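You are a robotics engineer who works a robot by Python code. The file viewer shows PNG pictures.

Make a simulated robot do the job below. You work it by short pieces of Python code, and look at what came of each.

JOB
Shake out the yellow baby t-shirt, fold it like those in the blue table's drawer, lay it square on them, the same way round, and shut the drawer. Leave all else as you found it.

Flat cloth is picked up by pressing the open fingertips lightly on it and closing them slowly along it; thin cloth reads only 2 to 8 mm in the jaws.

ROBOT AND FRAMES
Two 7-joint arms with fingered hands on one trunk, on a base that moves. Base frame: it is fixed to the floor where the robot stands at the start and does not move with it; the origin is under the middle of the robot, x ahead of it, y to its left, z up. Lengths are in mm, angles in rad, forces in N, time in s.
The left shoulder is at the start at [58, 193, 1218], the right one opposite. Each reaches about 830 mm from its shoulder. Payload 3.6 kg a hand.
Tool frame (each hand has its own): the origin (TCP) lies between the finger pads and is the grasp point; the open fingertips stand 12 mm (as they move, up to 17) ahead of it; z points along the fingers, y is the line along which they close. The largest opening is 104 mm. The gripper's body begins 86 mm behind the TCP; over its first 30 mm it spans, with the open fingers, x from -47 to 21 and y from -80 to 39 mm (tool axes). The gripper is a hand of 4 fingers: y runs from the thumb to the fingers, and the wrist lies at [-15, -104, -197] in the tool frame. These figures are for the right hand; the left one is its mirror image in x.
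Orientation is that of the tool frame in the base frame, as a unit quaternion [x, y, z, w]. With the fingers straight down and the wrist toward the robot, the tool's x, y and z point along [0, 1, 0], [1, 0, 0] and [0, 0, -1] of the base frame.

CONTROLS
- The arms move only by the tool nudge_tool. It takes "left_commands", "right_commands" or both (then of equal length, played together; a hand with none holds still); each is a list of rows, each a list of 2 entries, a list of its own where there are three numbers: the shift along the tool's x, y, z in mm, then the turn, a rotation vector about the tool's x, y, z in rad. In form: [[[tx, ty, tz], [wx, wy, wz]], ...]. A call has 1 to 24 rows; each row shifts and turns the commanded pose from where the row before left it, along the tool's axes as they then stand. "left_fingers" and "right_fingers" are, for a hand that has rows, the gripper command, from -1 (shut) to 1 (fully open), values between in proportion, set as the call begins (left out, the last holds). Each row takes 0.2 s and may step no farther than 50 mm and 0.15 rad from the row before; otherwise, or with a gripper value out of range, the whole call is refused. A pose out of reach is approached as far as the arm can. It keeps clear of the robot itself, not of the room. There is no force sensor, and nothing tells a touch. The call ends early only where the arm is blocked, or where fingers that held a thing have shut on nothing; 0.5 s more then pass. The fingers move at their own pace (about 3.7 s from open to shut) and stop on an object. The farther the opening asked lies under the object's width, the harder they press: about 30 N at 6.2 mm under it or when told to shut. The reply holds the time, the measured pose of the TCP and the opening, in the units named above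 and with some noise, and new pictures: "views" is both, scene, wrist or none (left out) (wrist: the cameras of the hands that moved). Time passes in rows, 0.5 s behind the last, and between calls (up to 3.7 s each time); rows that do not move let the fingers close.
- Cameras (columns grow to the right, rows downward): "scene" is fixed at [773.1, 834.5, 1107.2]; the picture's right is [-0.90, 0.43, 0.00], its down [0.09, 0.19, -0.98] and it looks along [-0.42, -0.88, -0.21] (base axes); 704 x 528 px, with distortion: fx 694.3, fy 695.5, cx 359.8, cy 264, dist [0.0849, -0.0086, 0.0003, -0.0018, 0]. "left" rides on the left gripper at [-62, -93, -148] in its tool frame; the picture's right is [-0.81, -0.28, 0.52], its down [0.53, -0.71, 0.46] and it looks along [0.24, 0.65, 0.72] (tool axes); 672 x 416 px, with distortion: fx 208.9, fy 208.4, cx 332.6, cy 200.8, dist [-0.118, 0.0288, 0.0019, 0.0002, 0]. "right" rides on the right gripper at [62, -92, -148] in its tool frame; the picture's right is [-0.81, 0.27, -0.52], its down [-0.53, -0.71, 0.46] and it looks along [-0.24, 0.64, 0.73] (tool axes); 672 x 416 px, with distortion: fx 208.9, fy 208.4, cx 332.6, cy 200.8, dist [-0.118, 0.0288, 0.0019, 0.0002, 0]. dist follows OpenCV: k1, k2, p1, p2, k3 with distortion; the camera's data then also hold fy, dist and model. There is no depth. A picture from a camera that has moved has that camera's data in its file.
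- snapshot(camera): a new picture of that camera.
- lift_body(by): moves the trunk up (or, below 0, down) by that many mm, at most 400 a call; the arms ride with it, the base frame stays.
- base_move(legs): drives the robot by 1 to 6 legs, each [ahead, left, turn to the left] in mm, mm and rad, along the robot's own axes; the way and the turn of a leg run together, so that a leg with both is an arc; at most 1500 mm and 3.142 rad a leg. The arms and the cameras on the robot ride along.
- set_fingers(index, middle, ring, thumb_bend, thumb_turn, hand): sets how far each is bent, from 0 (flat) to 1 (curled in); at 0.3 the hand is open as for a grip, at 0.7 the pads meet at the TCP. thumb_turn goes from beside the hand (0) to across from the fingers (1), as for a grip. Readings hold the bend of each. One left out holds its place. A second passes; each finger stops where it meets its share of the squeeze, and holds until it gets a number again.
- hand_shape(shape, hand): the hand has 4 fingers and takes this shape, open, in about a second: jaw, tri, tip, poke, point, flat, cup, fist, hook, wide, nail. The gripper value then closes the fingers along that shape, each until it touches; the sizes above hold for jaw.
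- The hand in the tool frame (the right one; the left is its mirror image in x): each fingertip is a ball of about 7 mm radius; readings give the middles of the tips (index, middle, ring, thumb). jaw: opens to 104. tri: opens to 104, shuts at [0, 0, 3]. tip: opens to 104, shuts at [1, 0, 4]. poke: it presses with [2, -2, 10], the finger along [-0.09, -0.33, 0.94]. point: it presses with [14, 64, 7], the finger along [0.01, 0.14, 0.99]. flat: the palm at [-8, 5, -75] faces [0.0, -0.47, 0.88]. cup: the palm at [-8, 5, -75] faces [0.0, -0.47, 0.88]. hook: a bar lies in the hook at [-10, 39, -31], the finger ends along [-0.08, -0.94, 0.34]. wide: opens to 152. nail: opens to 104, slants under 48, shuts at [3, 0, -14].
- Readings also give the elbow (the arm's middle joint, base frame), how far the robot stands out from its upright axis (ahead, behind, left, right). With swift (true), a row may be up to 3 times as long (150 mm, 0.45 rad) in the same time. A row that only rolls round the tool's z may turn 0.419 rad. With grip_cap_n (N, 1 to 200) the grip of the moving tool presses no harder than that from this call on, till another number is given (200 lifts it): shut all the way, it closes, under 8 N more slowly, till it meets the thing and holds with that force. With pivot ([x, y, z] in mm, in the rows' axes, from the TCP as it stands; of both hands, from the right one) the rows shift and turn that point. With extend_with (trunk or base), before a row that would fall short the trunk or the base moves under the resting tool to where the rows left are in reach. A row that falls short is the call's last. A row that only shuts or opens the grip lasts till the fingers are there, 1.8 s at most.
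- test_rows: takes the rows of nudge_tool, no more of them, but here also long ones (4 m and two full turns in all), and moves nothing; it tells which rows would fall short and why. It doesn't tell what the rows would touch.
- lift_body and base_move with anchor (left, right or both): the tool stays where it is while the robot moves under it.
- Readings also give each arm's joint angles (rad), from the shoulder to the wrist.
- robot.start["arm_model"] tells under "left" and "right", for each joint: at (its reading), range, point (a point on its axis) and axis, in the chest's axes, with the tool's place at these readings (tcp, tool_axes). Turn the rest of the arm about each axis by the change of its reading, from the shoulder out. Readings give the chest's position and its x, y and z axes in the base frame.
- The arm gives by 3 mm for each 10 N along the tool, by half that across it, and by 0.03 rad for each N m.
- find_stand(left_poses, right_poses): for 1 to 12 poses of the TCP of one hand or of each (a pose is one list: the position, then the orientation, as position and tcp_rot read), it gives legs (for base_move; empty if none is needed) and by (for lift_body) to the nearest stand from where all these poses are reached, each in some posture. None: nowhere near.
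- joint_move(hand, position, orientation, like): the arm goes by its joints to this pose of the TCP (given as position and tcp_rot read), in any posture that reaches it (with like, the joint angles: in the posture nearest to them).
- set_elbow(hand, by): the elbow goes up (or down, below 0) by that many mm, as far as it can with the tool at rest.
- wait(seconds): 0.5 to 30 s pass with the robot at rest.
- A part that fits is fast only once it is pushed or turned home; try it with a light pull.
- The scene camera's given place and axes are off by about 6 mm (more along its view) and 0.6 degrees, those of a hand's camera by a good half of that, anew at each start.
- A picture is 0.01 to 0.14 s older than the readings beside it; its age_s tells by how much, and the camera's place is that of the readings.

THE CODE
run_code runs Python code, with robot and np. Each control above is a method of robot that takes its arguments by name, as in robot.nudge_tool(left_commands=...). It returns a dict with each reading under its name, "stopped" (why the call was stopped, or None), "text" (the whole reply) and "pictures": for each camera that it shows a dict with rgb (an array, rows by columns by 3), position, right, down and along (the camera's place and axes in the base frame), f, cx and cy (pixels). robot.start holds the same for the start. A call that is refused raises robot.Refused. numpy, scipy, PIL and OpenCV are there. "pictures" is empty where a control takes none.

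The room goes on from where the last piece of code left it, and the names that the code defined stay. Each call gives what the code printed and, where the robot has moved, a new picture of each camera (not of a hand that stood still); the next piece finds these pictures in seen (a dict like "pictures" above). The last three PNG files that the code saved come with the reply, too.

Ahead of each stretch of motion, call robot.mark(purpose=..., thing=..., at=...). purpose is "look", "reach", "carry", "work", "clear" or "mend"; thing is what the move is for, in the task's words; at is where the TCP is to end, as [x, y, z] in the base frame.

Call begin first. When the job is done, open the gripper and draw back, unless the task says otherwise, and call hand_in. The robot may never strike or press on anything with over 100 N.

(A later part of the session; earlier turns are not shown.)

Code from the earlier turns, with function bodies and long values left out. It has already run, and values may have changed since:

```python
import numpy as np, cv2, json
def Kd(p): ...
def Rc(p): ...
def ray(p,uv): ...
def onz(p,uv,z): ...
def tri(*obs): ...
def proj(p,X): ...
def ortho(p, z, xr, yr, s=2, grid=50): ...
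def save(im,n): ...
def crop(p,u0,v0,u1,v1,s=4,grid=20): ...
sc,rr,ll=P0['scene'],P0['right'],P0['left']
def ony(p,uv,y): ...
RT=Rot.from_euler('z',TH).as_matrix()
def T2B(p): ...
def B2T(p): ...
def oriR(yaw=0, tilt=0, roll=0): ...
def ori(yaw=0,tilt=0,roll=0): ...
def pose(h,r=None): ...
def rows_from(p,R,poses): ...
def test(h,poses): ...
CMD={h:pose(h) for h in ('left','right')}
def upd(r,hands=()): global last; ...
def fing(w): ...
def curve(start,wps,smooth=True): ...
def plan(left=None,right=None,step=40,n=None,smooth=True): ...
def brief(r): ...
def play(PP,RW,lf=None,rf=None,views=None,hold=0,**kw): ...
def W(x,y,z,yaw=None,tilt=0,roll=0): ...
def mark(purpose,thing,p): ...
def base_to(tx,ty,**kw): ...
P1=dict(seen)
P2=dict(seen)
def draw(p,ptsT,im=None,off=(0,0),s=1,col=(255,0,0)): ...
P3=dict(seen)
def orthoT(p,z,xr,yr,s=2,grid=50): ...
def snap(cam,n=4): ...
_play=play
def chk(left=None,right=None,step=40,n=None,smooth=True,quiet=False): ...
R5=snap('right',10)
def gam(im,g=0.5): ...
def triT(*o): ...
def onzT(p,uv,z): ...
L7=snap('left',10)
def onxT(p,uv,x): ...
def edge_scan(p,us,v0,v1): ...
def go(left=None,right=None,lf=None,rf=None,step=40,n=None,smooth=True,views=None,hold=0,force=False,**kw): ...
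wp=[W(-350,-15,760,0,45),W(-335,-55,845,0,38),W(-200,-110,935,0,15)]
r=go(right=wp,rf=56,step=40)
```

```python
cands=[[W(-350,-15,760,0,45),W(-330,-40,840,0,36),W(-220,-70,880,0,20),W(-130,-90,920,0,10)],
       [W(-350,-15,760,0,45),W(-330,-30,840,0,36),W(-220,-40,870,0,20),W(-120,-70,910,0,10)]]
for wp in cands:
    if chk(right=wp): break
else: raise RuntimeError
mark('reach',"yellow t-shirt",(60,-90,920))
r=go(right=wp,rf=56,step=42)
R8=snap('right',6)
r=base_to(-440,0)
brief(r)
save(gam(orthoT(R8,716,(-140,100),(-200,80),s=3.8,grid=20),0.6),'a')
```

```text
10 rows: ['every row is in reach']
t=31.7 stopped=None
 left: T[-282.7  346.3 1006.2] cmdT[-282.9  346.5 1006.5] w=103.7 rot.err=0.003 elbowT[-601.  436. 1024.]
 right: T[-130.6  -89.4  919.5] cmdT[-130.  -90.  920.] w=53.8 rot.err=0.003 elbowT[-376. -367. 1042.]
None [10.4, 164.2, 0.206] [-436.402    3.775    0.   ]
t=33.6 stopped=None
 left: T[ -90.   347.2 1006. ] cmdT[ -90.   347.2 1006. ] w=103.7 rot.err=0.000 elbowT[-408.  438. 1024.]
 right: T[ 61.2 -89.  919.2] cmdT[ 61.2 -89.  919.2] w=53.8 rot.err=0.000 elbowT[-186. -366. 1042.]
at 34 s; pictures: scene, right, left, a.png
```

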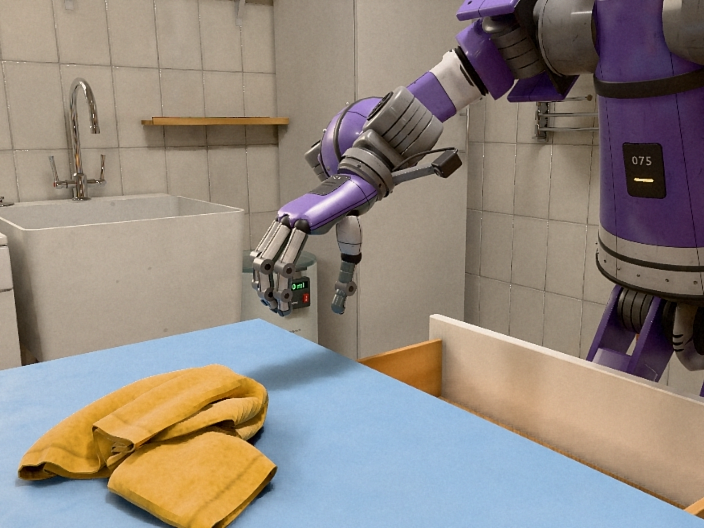

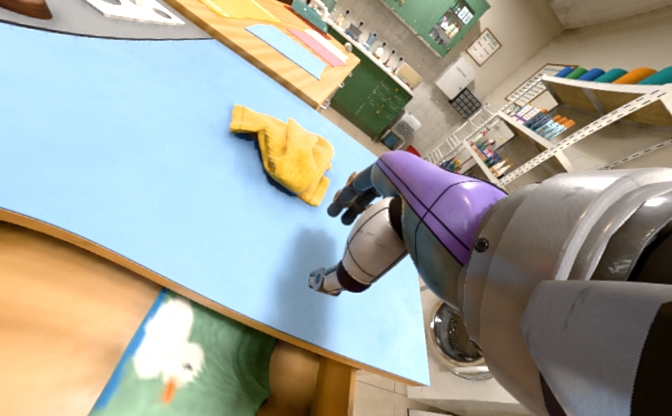

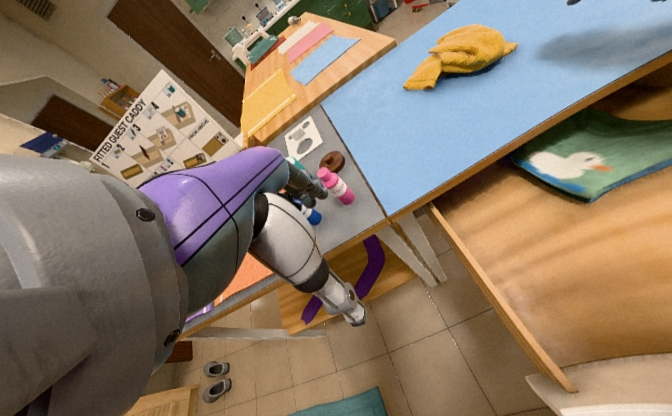

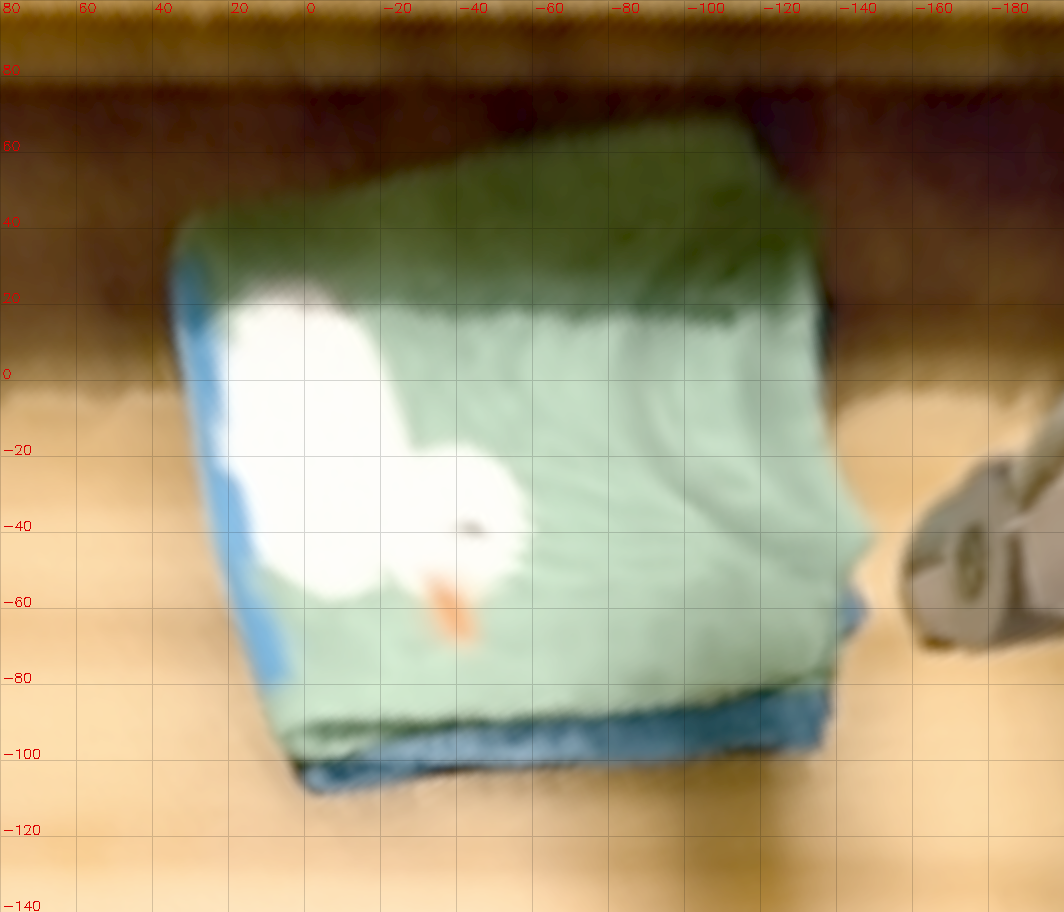

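```python
P9=dict(seen)
mark('reach',"yellow t-shirt's sleeves",(205,-85,900))
r=go(left=[W(60,225,985,0,5),W(255,92,905,12,5)],right=[W(140,-95,915,0,6),W(200,-88,900,0,3)],lf=56,step=36)
RA=snap('right');LA=snap('left')
save(crop(RA,160,70,420,330,s=4),'a'); save(crop(LA,250,70,510,330,s=4),'b')
```

```text
t=36.6 stopped=None
 left: T[255.3  92.9 907.2] cmdT[255.  92. 905.] w=55.0 rot.err=0.003 elbowT[-118.  215. 1043.]
 right: T[199.6 -88.  901. ] cmdT[200. -88. 900.] w=53.8 rot.err=0.004 elbowT[-125. -300. 1067.]
at 37 s; pictures: scene, right, left, a.png, b.png
```

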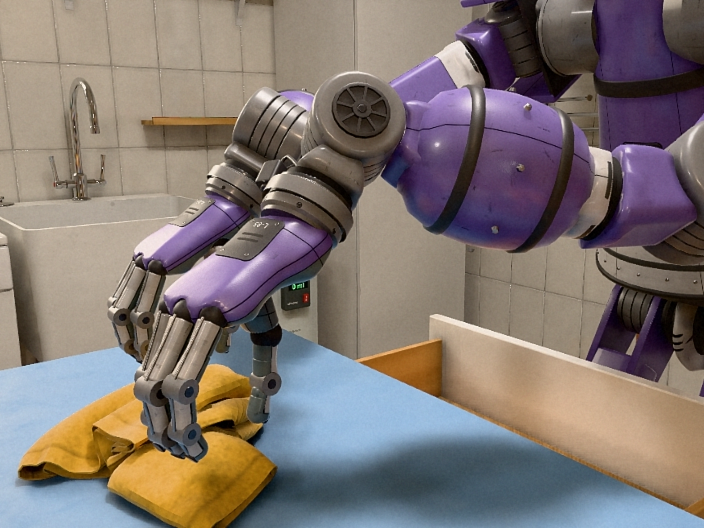

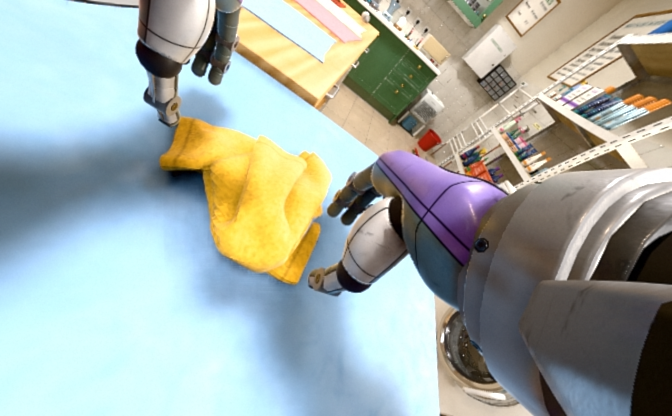

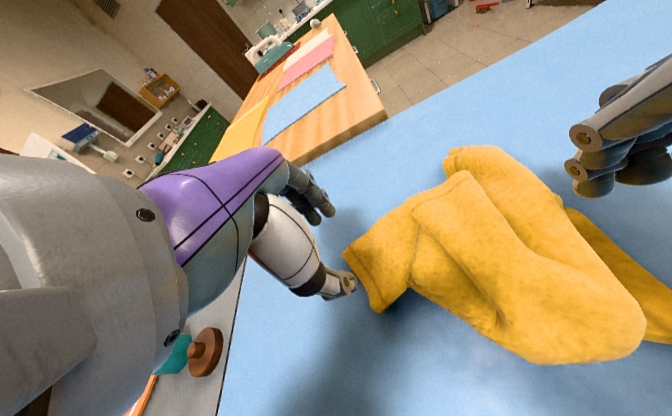

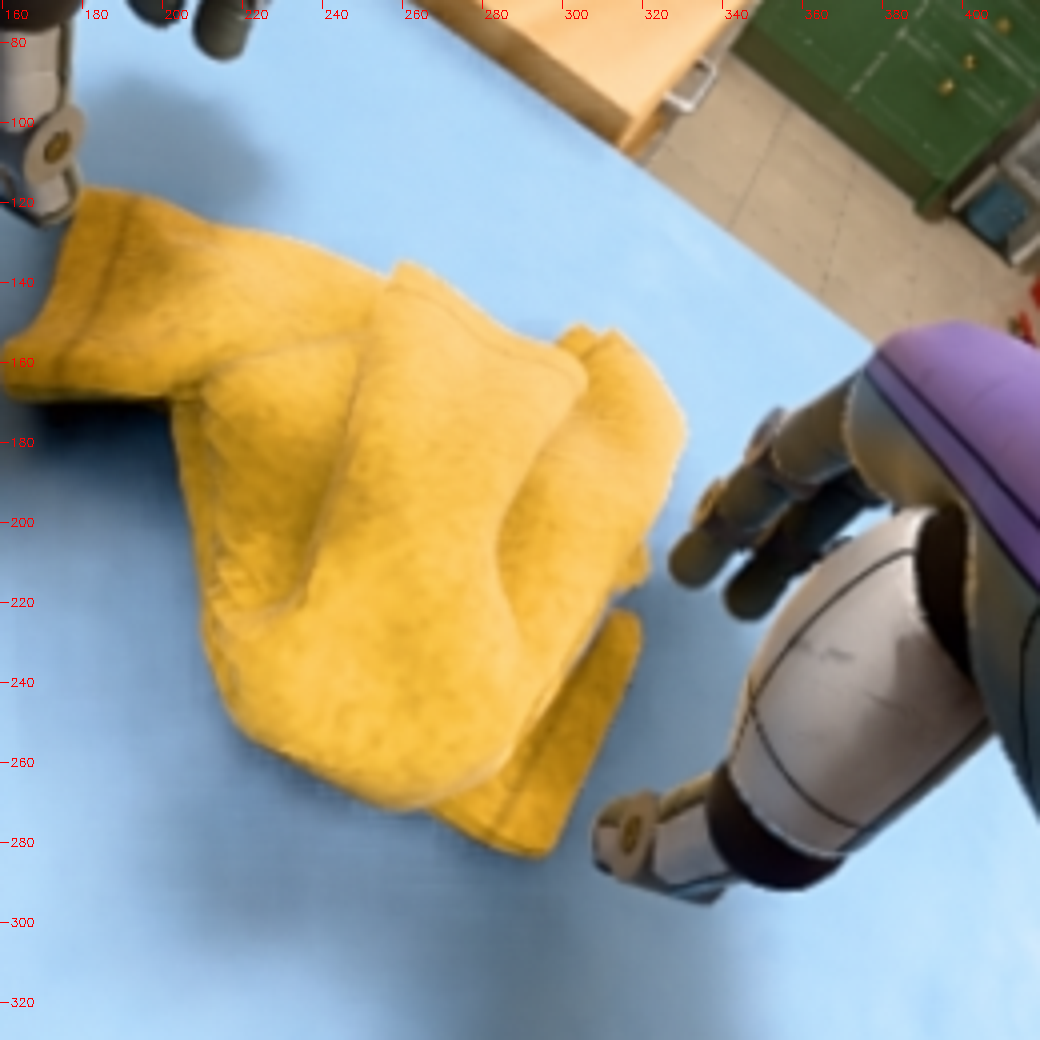

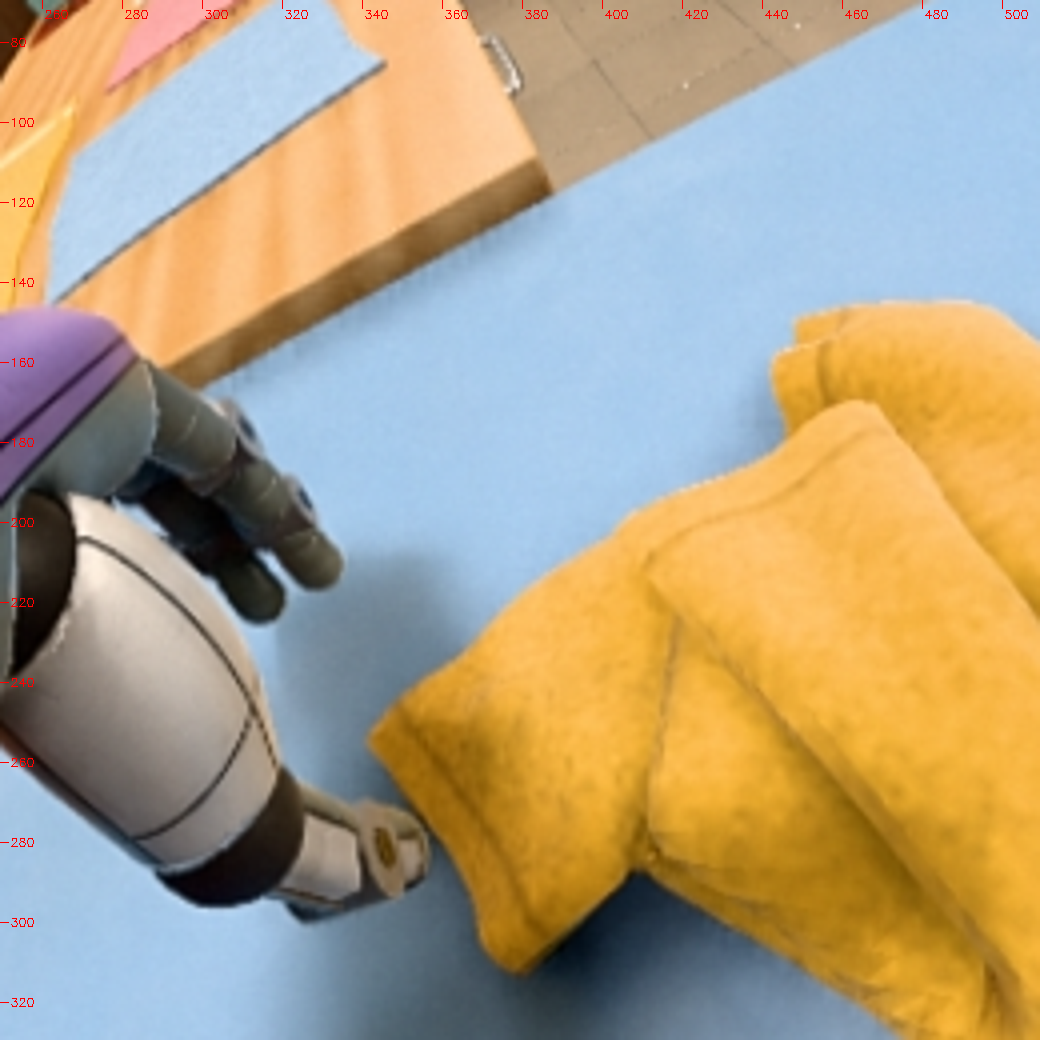

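```python
print('L tip top',triT((RA,(180,117)),(LA,(342,254))))
print('L tip under',triT((RA,(160,162)),(LA,(378,311))))
print('L armpit',triT((RA,(207,168)),(LA,(410,286))))
print('hem corner',triT((RA,(259,135)),(LA,(407,198))))
print('R far corner',triT((RA,(319,224)),(rr,(243.5,124)),(R5,(346,90))), onzT(RA,(319,224),843))
print('R near corner',triT((RA,(296,283)),(rr,(227,150)),(R5,(336,101))), onzT(RA,(296,283),843))
save(orthoT(RA,843,(140,380),(-140,160),s=3.4,grid=20),'a'); save(orthoT(LA,852,(140,380),(-140,160),s=3.4,grid=20),'b')
save(crop(rr,190,60,280,165,s=9,grid=10),'c')
```

```text
L tip top (array([275.4, 118.1, 843.2]), [1.9, 1.9])
L tip under (array([202.3,  78.4, 860.6]), [1.9, 1.9])
L armpit (array([213.4,  41.7, 874.7]), [3.5, 3.5])
hem corner (array([293.3,  26.1, 873.1]), [1.6, 1.6])
R far corner (array([248.9, -88.1, 845. ]), [0.8, 0.6, 0.3]) [251.2 -89.4 843. ]
R near corner (array([173.6, -86.9, 842.2]), [2.2, 0.6, 2.7]) [173.5 -88.9 843. ]
at 37 s; pictures: a.png, b.png, c.png
```

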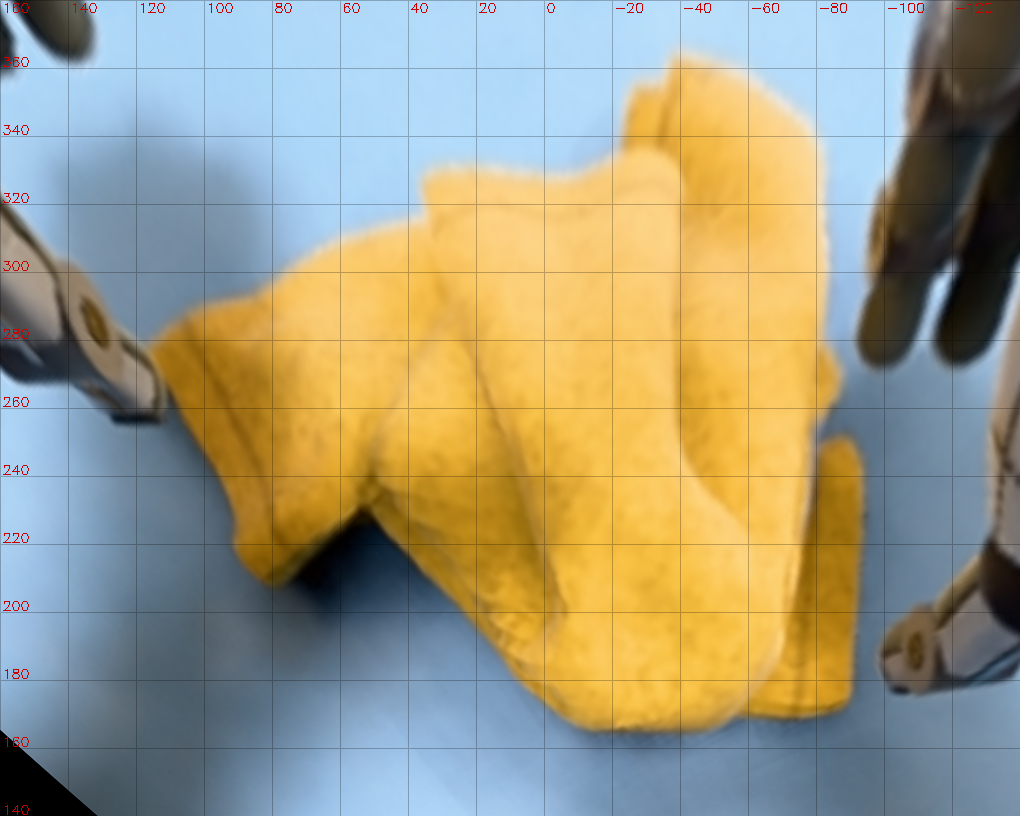

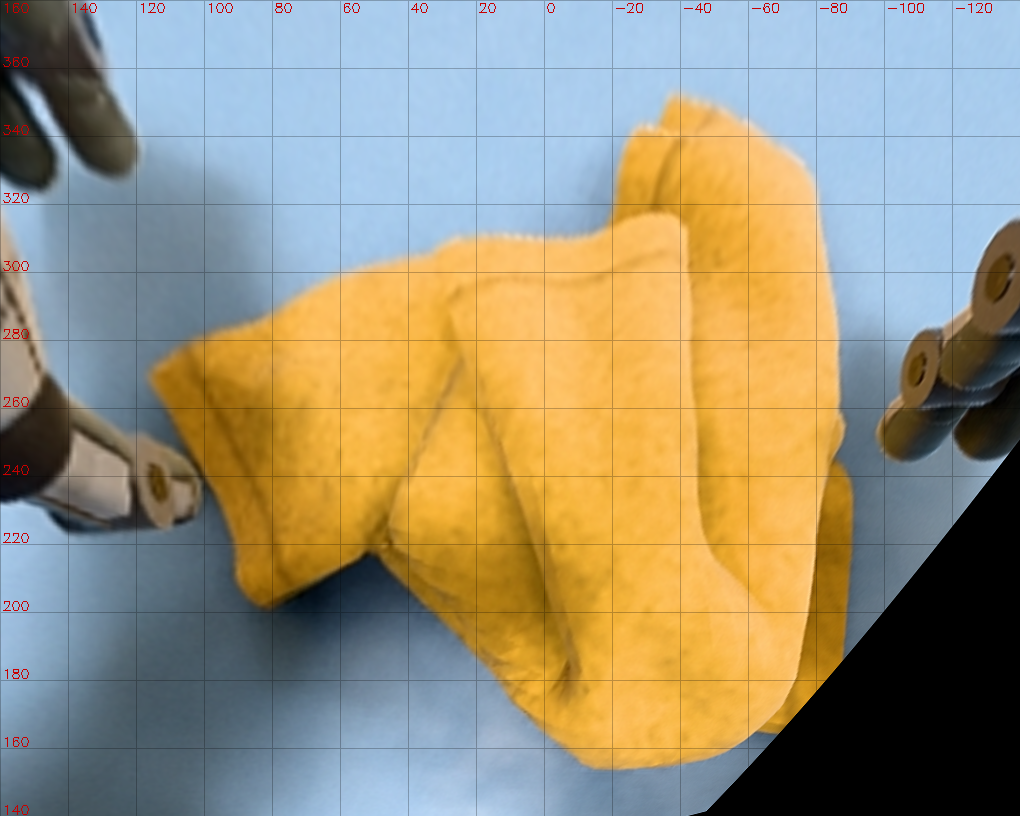

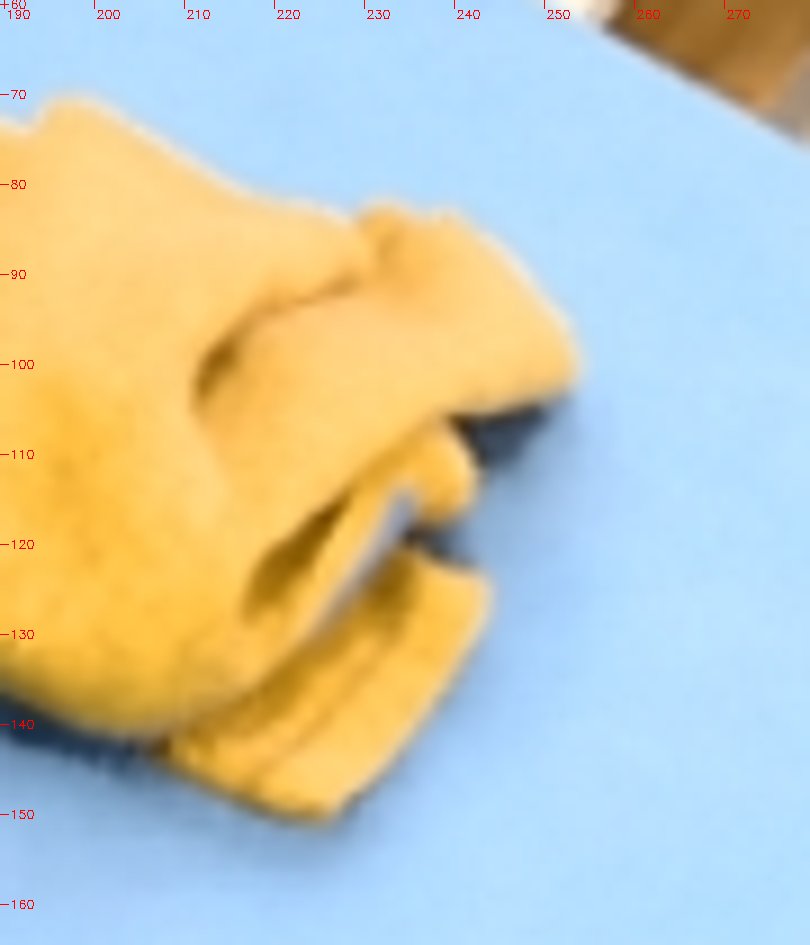

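```python
mark('reach',"yellow t-shirt's sleeves",(220,-75,847))
r=go(left=[W(274,81,875,18,2),W(277,79,846,18,0)],right=[W(215,-86,868,0,1,4),W(220,-76,846.5,0,0,4)],lf=42,rf=42,step=12,views='both')
print(r['left_fingertips'],r['right_fingertips'])
save(crop(r['pictures']['right'],230,140,400,310,s=5),'a'); save(crop(r['pictures']['left'],270,140,440,310,s=5),'b')
```

```text
t=38.3 stopped=None
 left: T[276.9  77.8 854.3] cmdT[277.  79. 846.] w=43.3 rot.err=0.006 elbowT[ -94.  164. 1085.]
 right: T[219.8 -76.9 853.4] cmdT[220.  -76.  846.5] w=42.1 rot.err=0.008 elbowT[-120. -272. 1056.]
[[-6.2, 28.3, 3.8], [10.5, 28.0, 2.9], [27.2, 29.4, 0.0], [0.9, -29.0, 3.3]] [[6.4, 28.1, 4.2], [-10.9, 28.0, 3.6], [-28.0, 28.9, -0.1], [-0.3, -29.8, 3.3]]
at 38 s; pictures: scene, right, left, a.png, b.png
```

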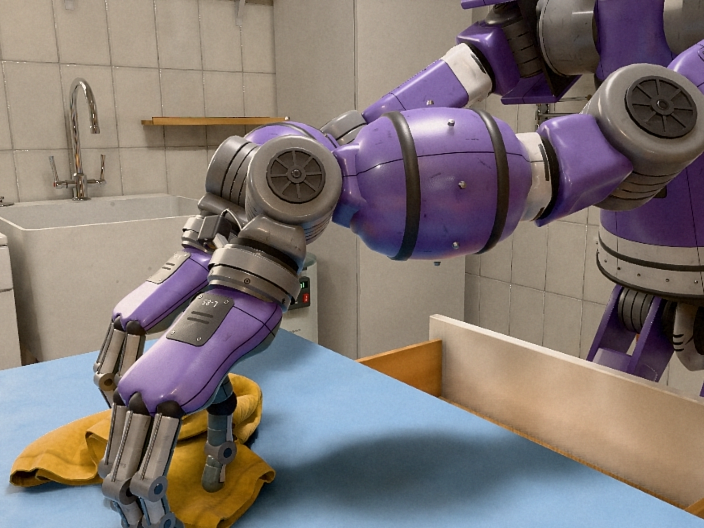

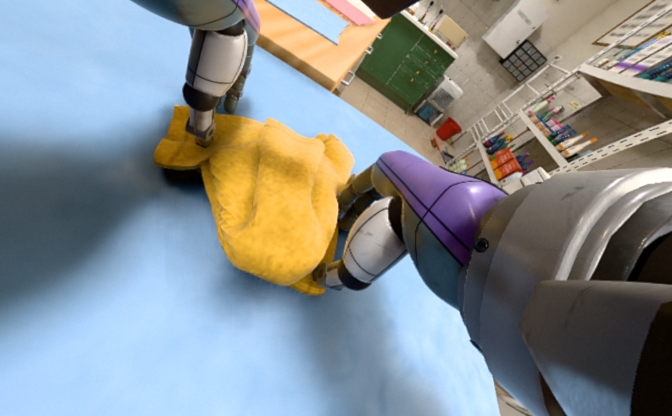

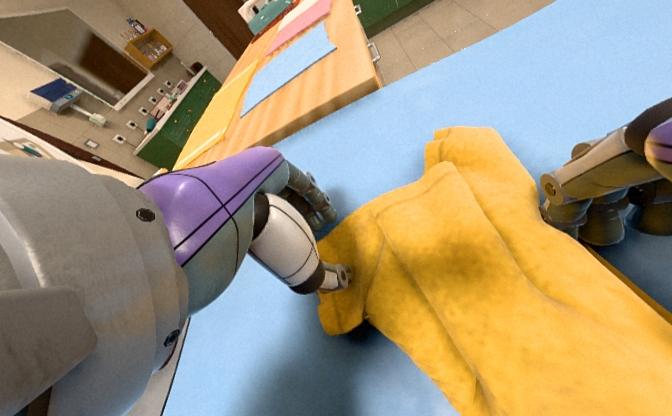

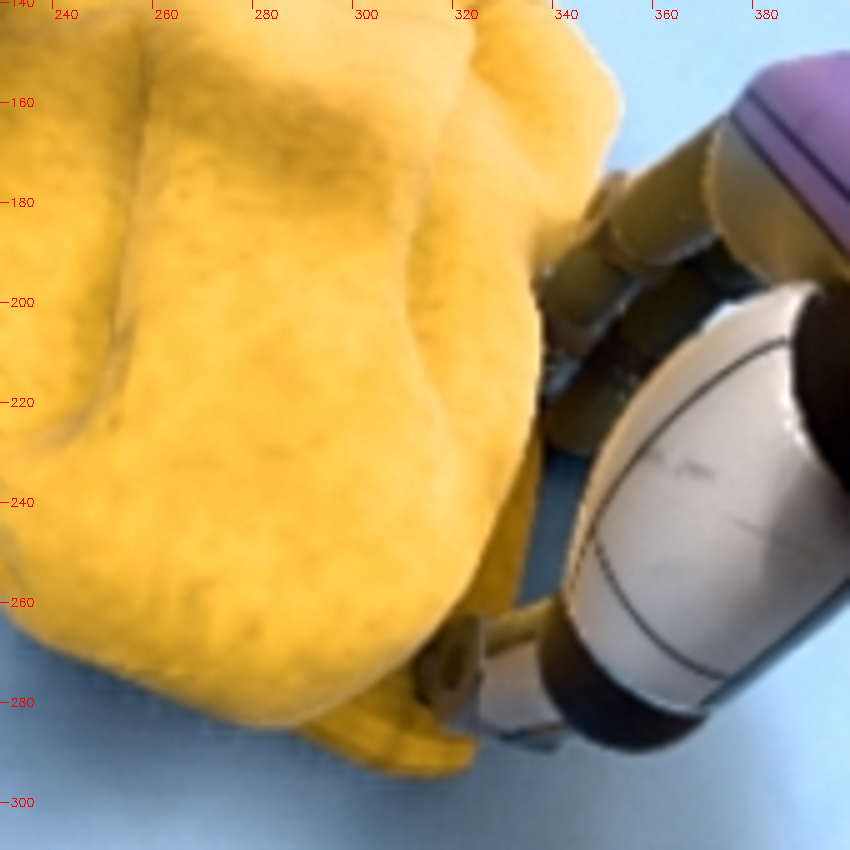

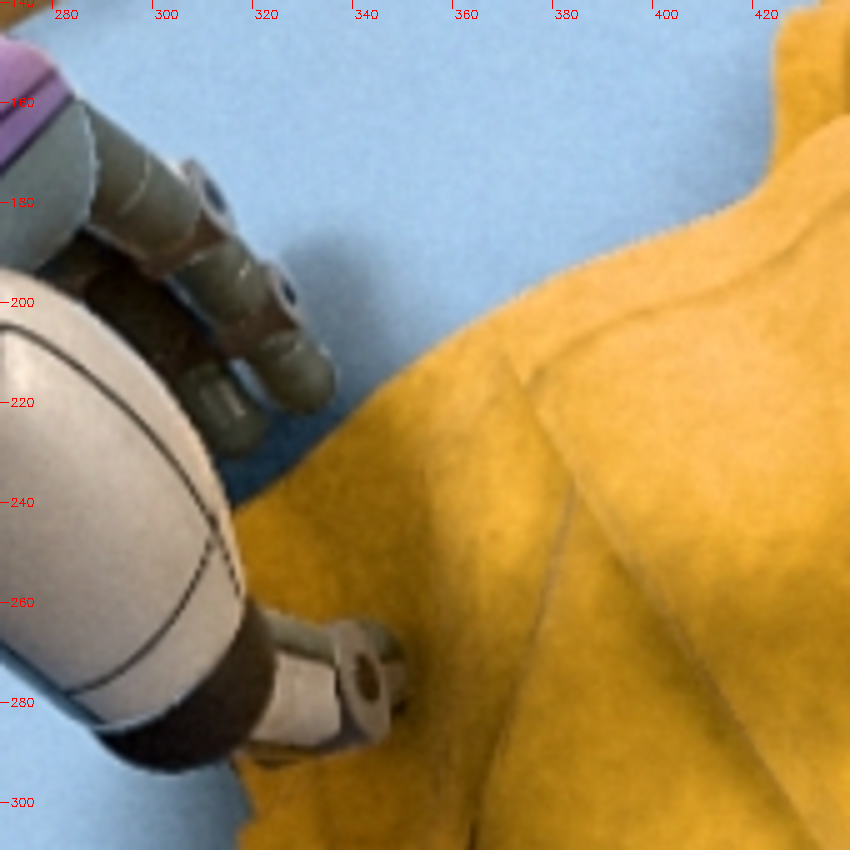

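```python
r=go(left=[W(277,79,849.5,18,0)],right=[W(220,-76,849.5,0,0,4)],lf=0,rf=0,n=1,hold=8,views='both')
print(r['left_fingertips'],r['right_fingertips'])
save(crop(r['pictures']['right'],230,140,400,310,s=5),'a'); save(crop(r['pictures']['left'],270,140,440,310,s=5),'b')
```

```text
t=40.7 stopped=None
 left: T[277.1  78.3 854.9] cmdT[277.   79.  849.5] w=0.0 rot.err=0.005 elbowT[ -94.  165. 1083.]
 right: T[219.9 -75.5 853.4] cmdT[220.  -76.  849.5] w=0.0 rot.err=0.009 elbowT[-120. -272. 1056.]
[[-6.6, 2.7, 3.7], [11.0, 2.9, 3.5], [26.6, -0.6, 0.5], [0.2, -11.0, 3.4]] [[6.7, 2.1, 3.8], [-10.7, -1.0, 2.3], [-27.8, -0.2, 0.3], [0.0, -10.6, 3.8]]
at 41 s; pictures: scene, right, left, a.png, b.png
```

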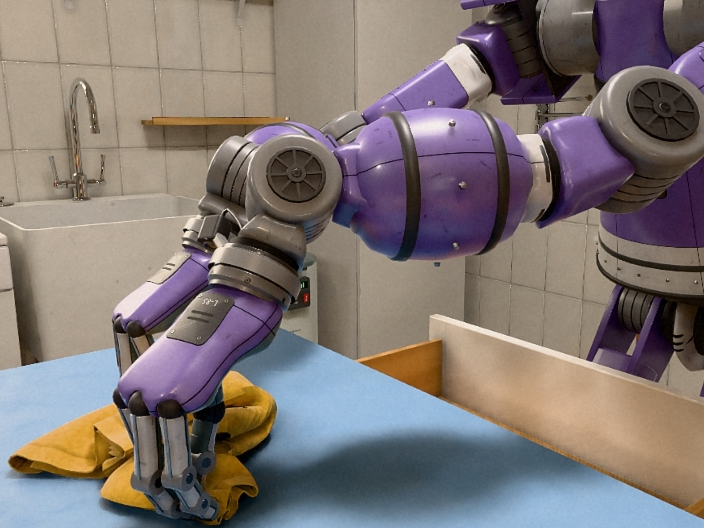

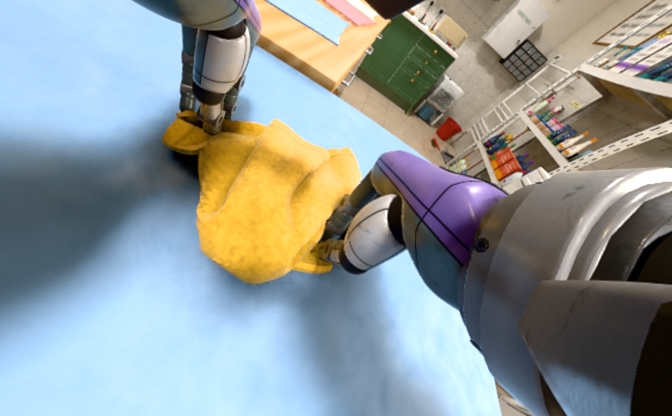

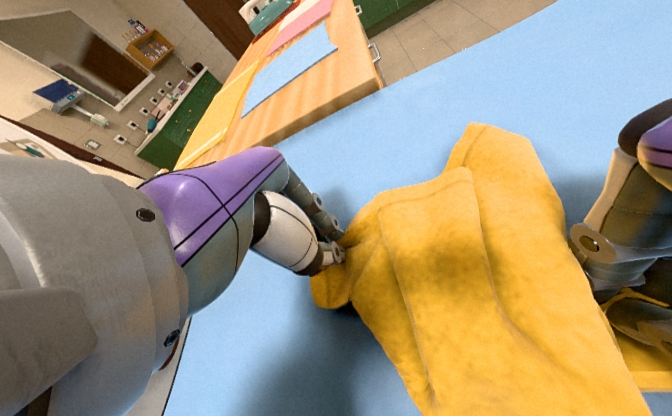

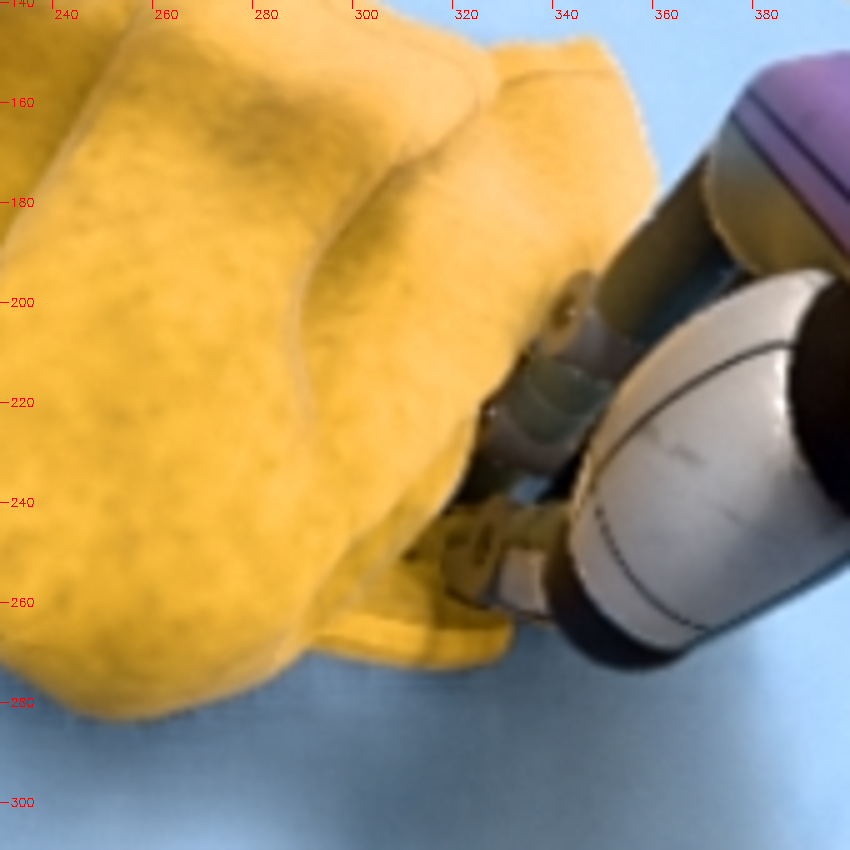

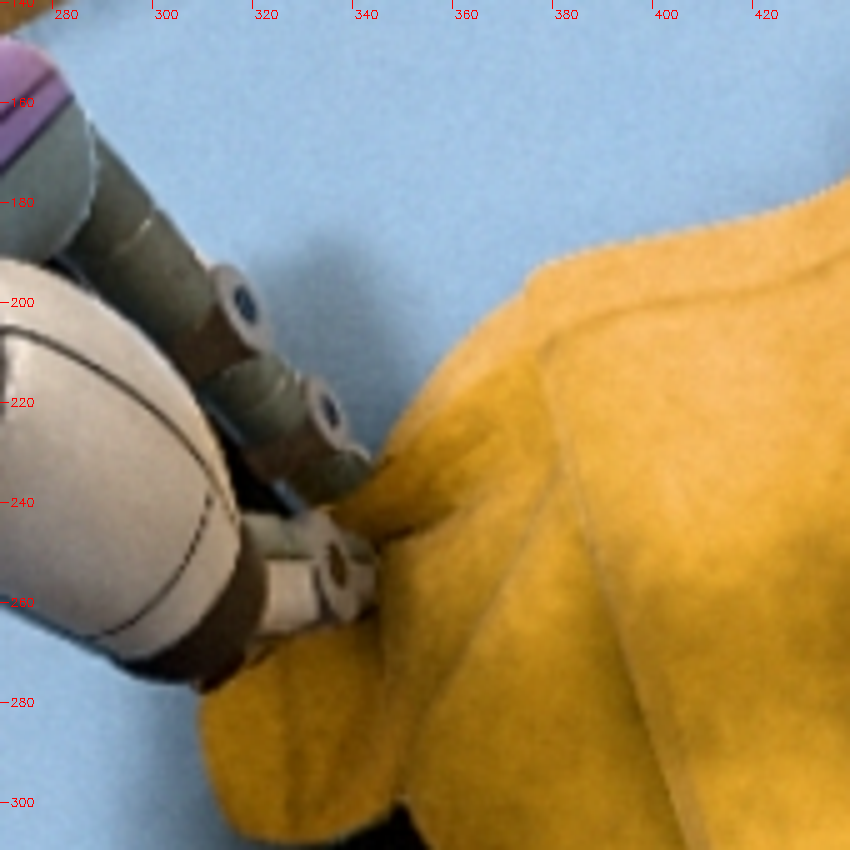

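```python
mark('work',"yellow t-shirt (shake out)",(255,-112,975))
r=go(left=[W(277,84,880,16,0),W(262,112,975,0,8)],right=[W(222,-80,880,0,0,4),W(255,-112,975,0,8)],step=16,views='both')
print(r['left_fingertips'],r['right_fingertips'])
```

```text
t=43.2 stopped=None
 left: T[261.6 112.2 975.6] cmdT[262. 112. 975.] w=0.0 rot.err=0.002 elbowT[-110.  259. 1065.]
 right: T[ 254.6 -112.4  975.3] cmdT[ 255. -112.  975.] w=0.0 rot.err=0.005 elbowT[-105. -298. 1104.]
[[-5.9, 4.4, 3.4], [8.7, 2.7, 3.7], [26.6, -0.6, 0.5], [0.2, -10.0, 3.7]] [[6.7, 2.1, 3.8], [-10.5, -2.1, 2.5], [-27.8, -0.2, 0.3], [-0.4, -8.7, 2.1]]
at 43 s; pictures: scene, right, left
```

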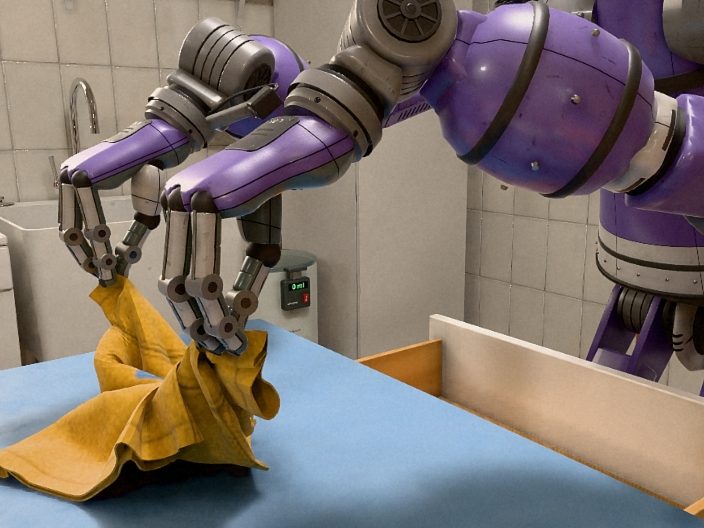

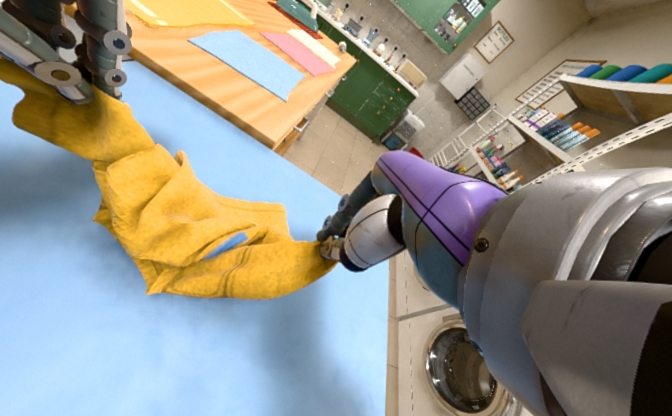

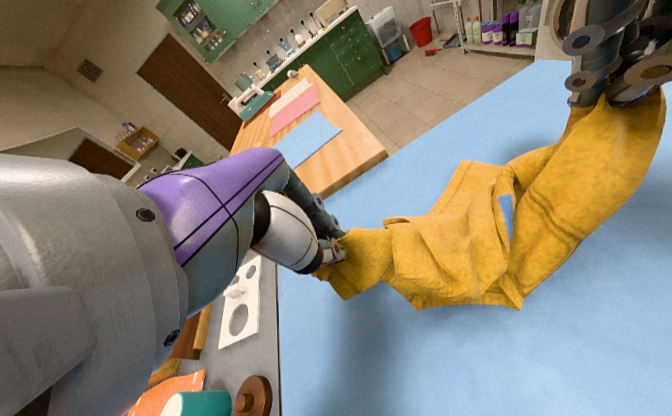

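```python
p=r['pictures']
save(crop(p['right'],0,50,360,320,s=3),'a'); save(crop(p['left'],300,70,672,330,s=3),'b'); save(crop(p['scene'],0,250,320,528,s=3),'c')
```

```text
at 43 s; pictures: a.png, b.png, c.png
```

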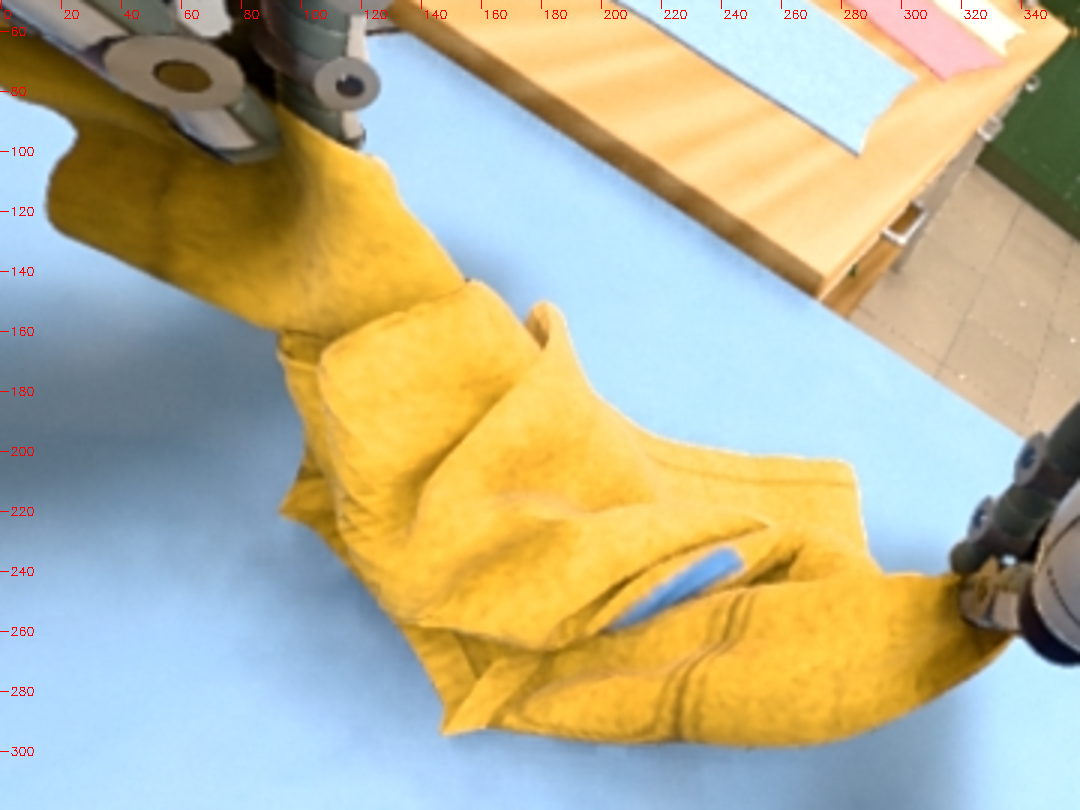

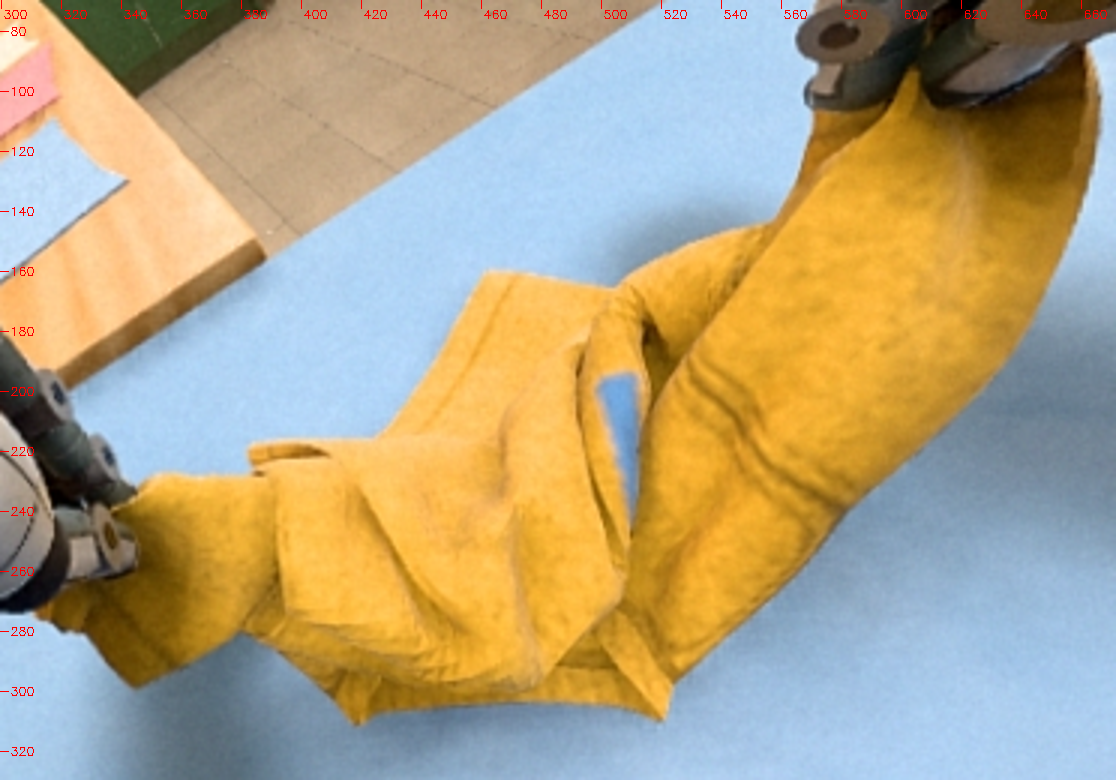

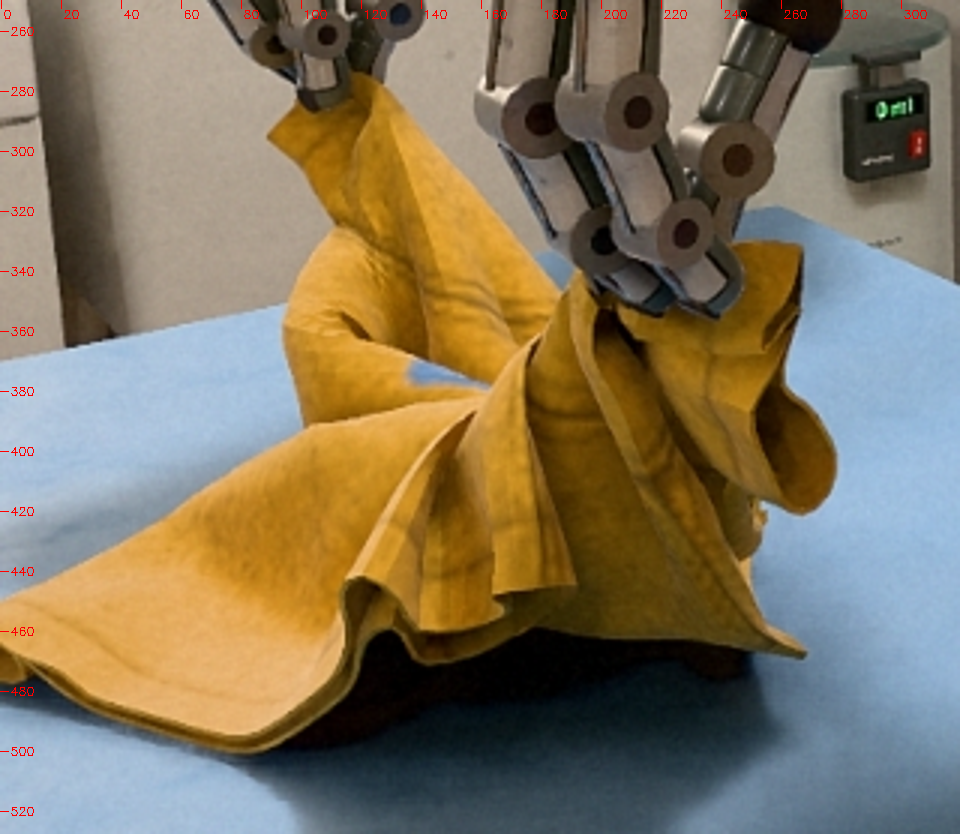

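```python
mark('work',"yellow t-shirt (shake out)",(190,-138,1225))
r=go(left=[W(230,128,1090,-5,20),W(190,138,1225,-10,35)],right=[W(230,-128,1090,5,20),W(190,-138,1225,10,35)],step=30,views='both')
p=r['pictures']
print(r['left_fingertips'],r['right_fingertips'])
```

```text
t=45.7 stopped=None
 left: T[ 189.   138.5 1225.8] cmdT[ 190.  138. 1225.] w=0.0 rot.err=0.002 elbowT[-119.  334. 1106.]
 right: T[ 189.5 -138.1 1225. ] cmdT[ 190. -138. 1225.] w=0.0 rot.err=0.005 elbowT[-136. -385. 1164.]
[[-5.9, 3.5, 5.5], [8.7, 2.7, 3.7], [26.6, -0.6, 0.5], [-1.5, -8.8, 2.4]] [[6.7, 2.1, 3.8], [-9.8, -1.1, 2.3], [-27.8, -0.2, 0.3], [-0.9, -7.9, 2.1]]
at 46 s; pictures: scene, right, left
```

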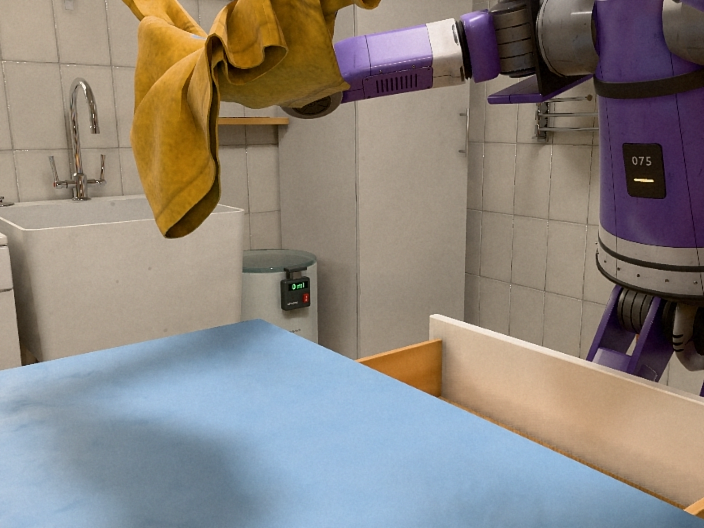

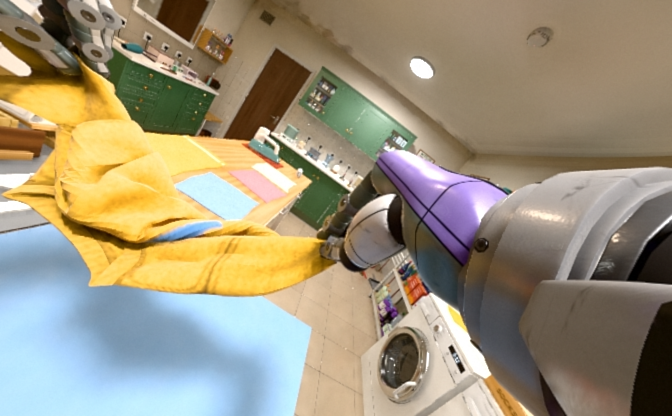

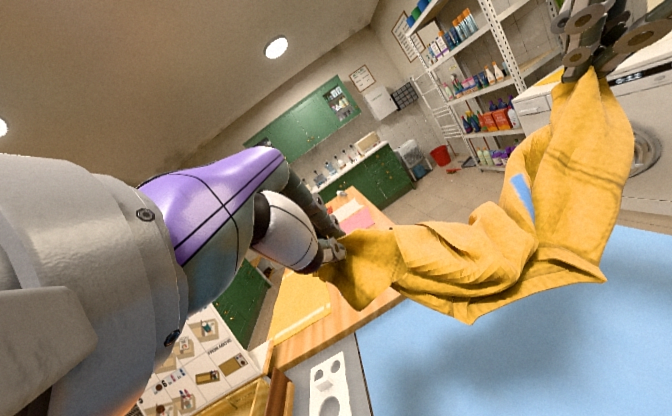

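```python
save(crop(p['right'],0,40,350,310,s=3),'a'); save(crop(p['left'],300,60,660,330,s=3),'b'); save(crop(p['scene'],100,0,400,260,s=3),'c')
print('neck L',triT((p['right'],(6,194)),(p['left'],(471,324))),'neck R',triT((p['right'],(90,286)),(p['left'],(606,281))))
```

```text
neck L (array([ 138.3,   83.9, 1124.3]), [2.0, 2.0]) neck R (array([ 121.2,   -8.4, 1113.2]), [1.8, 1.8])
at 46 s; pictures: a.png, b.png, c.png
```

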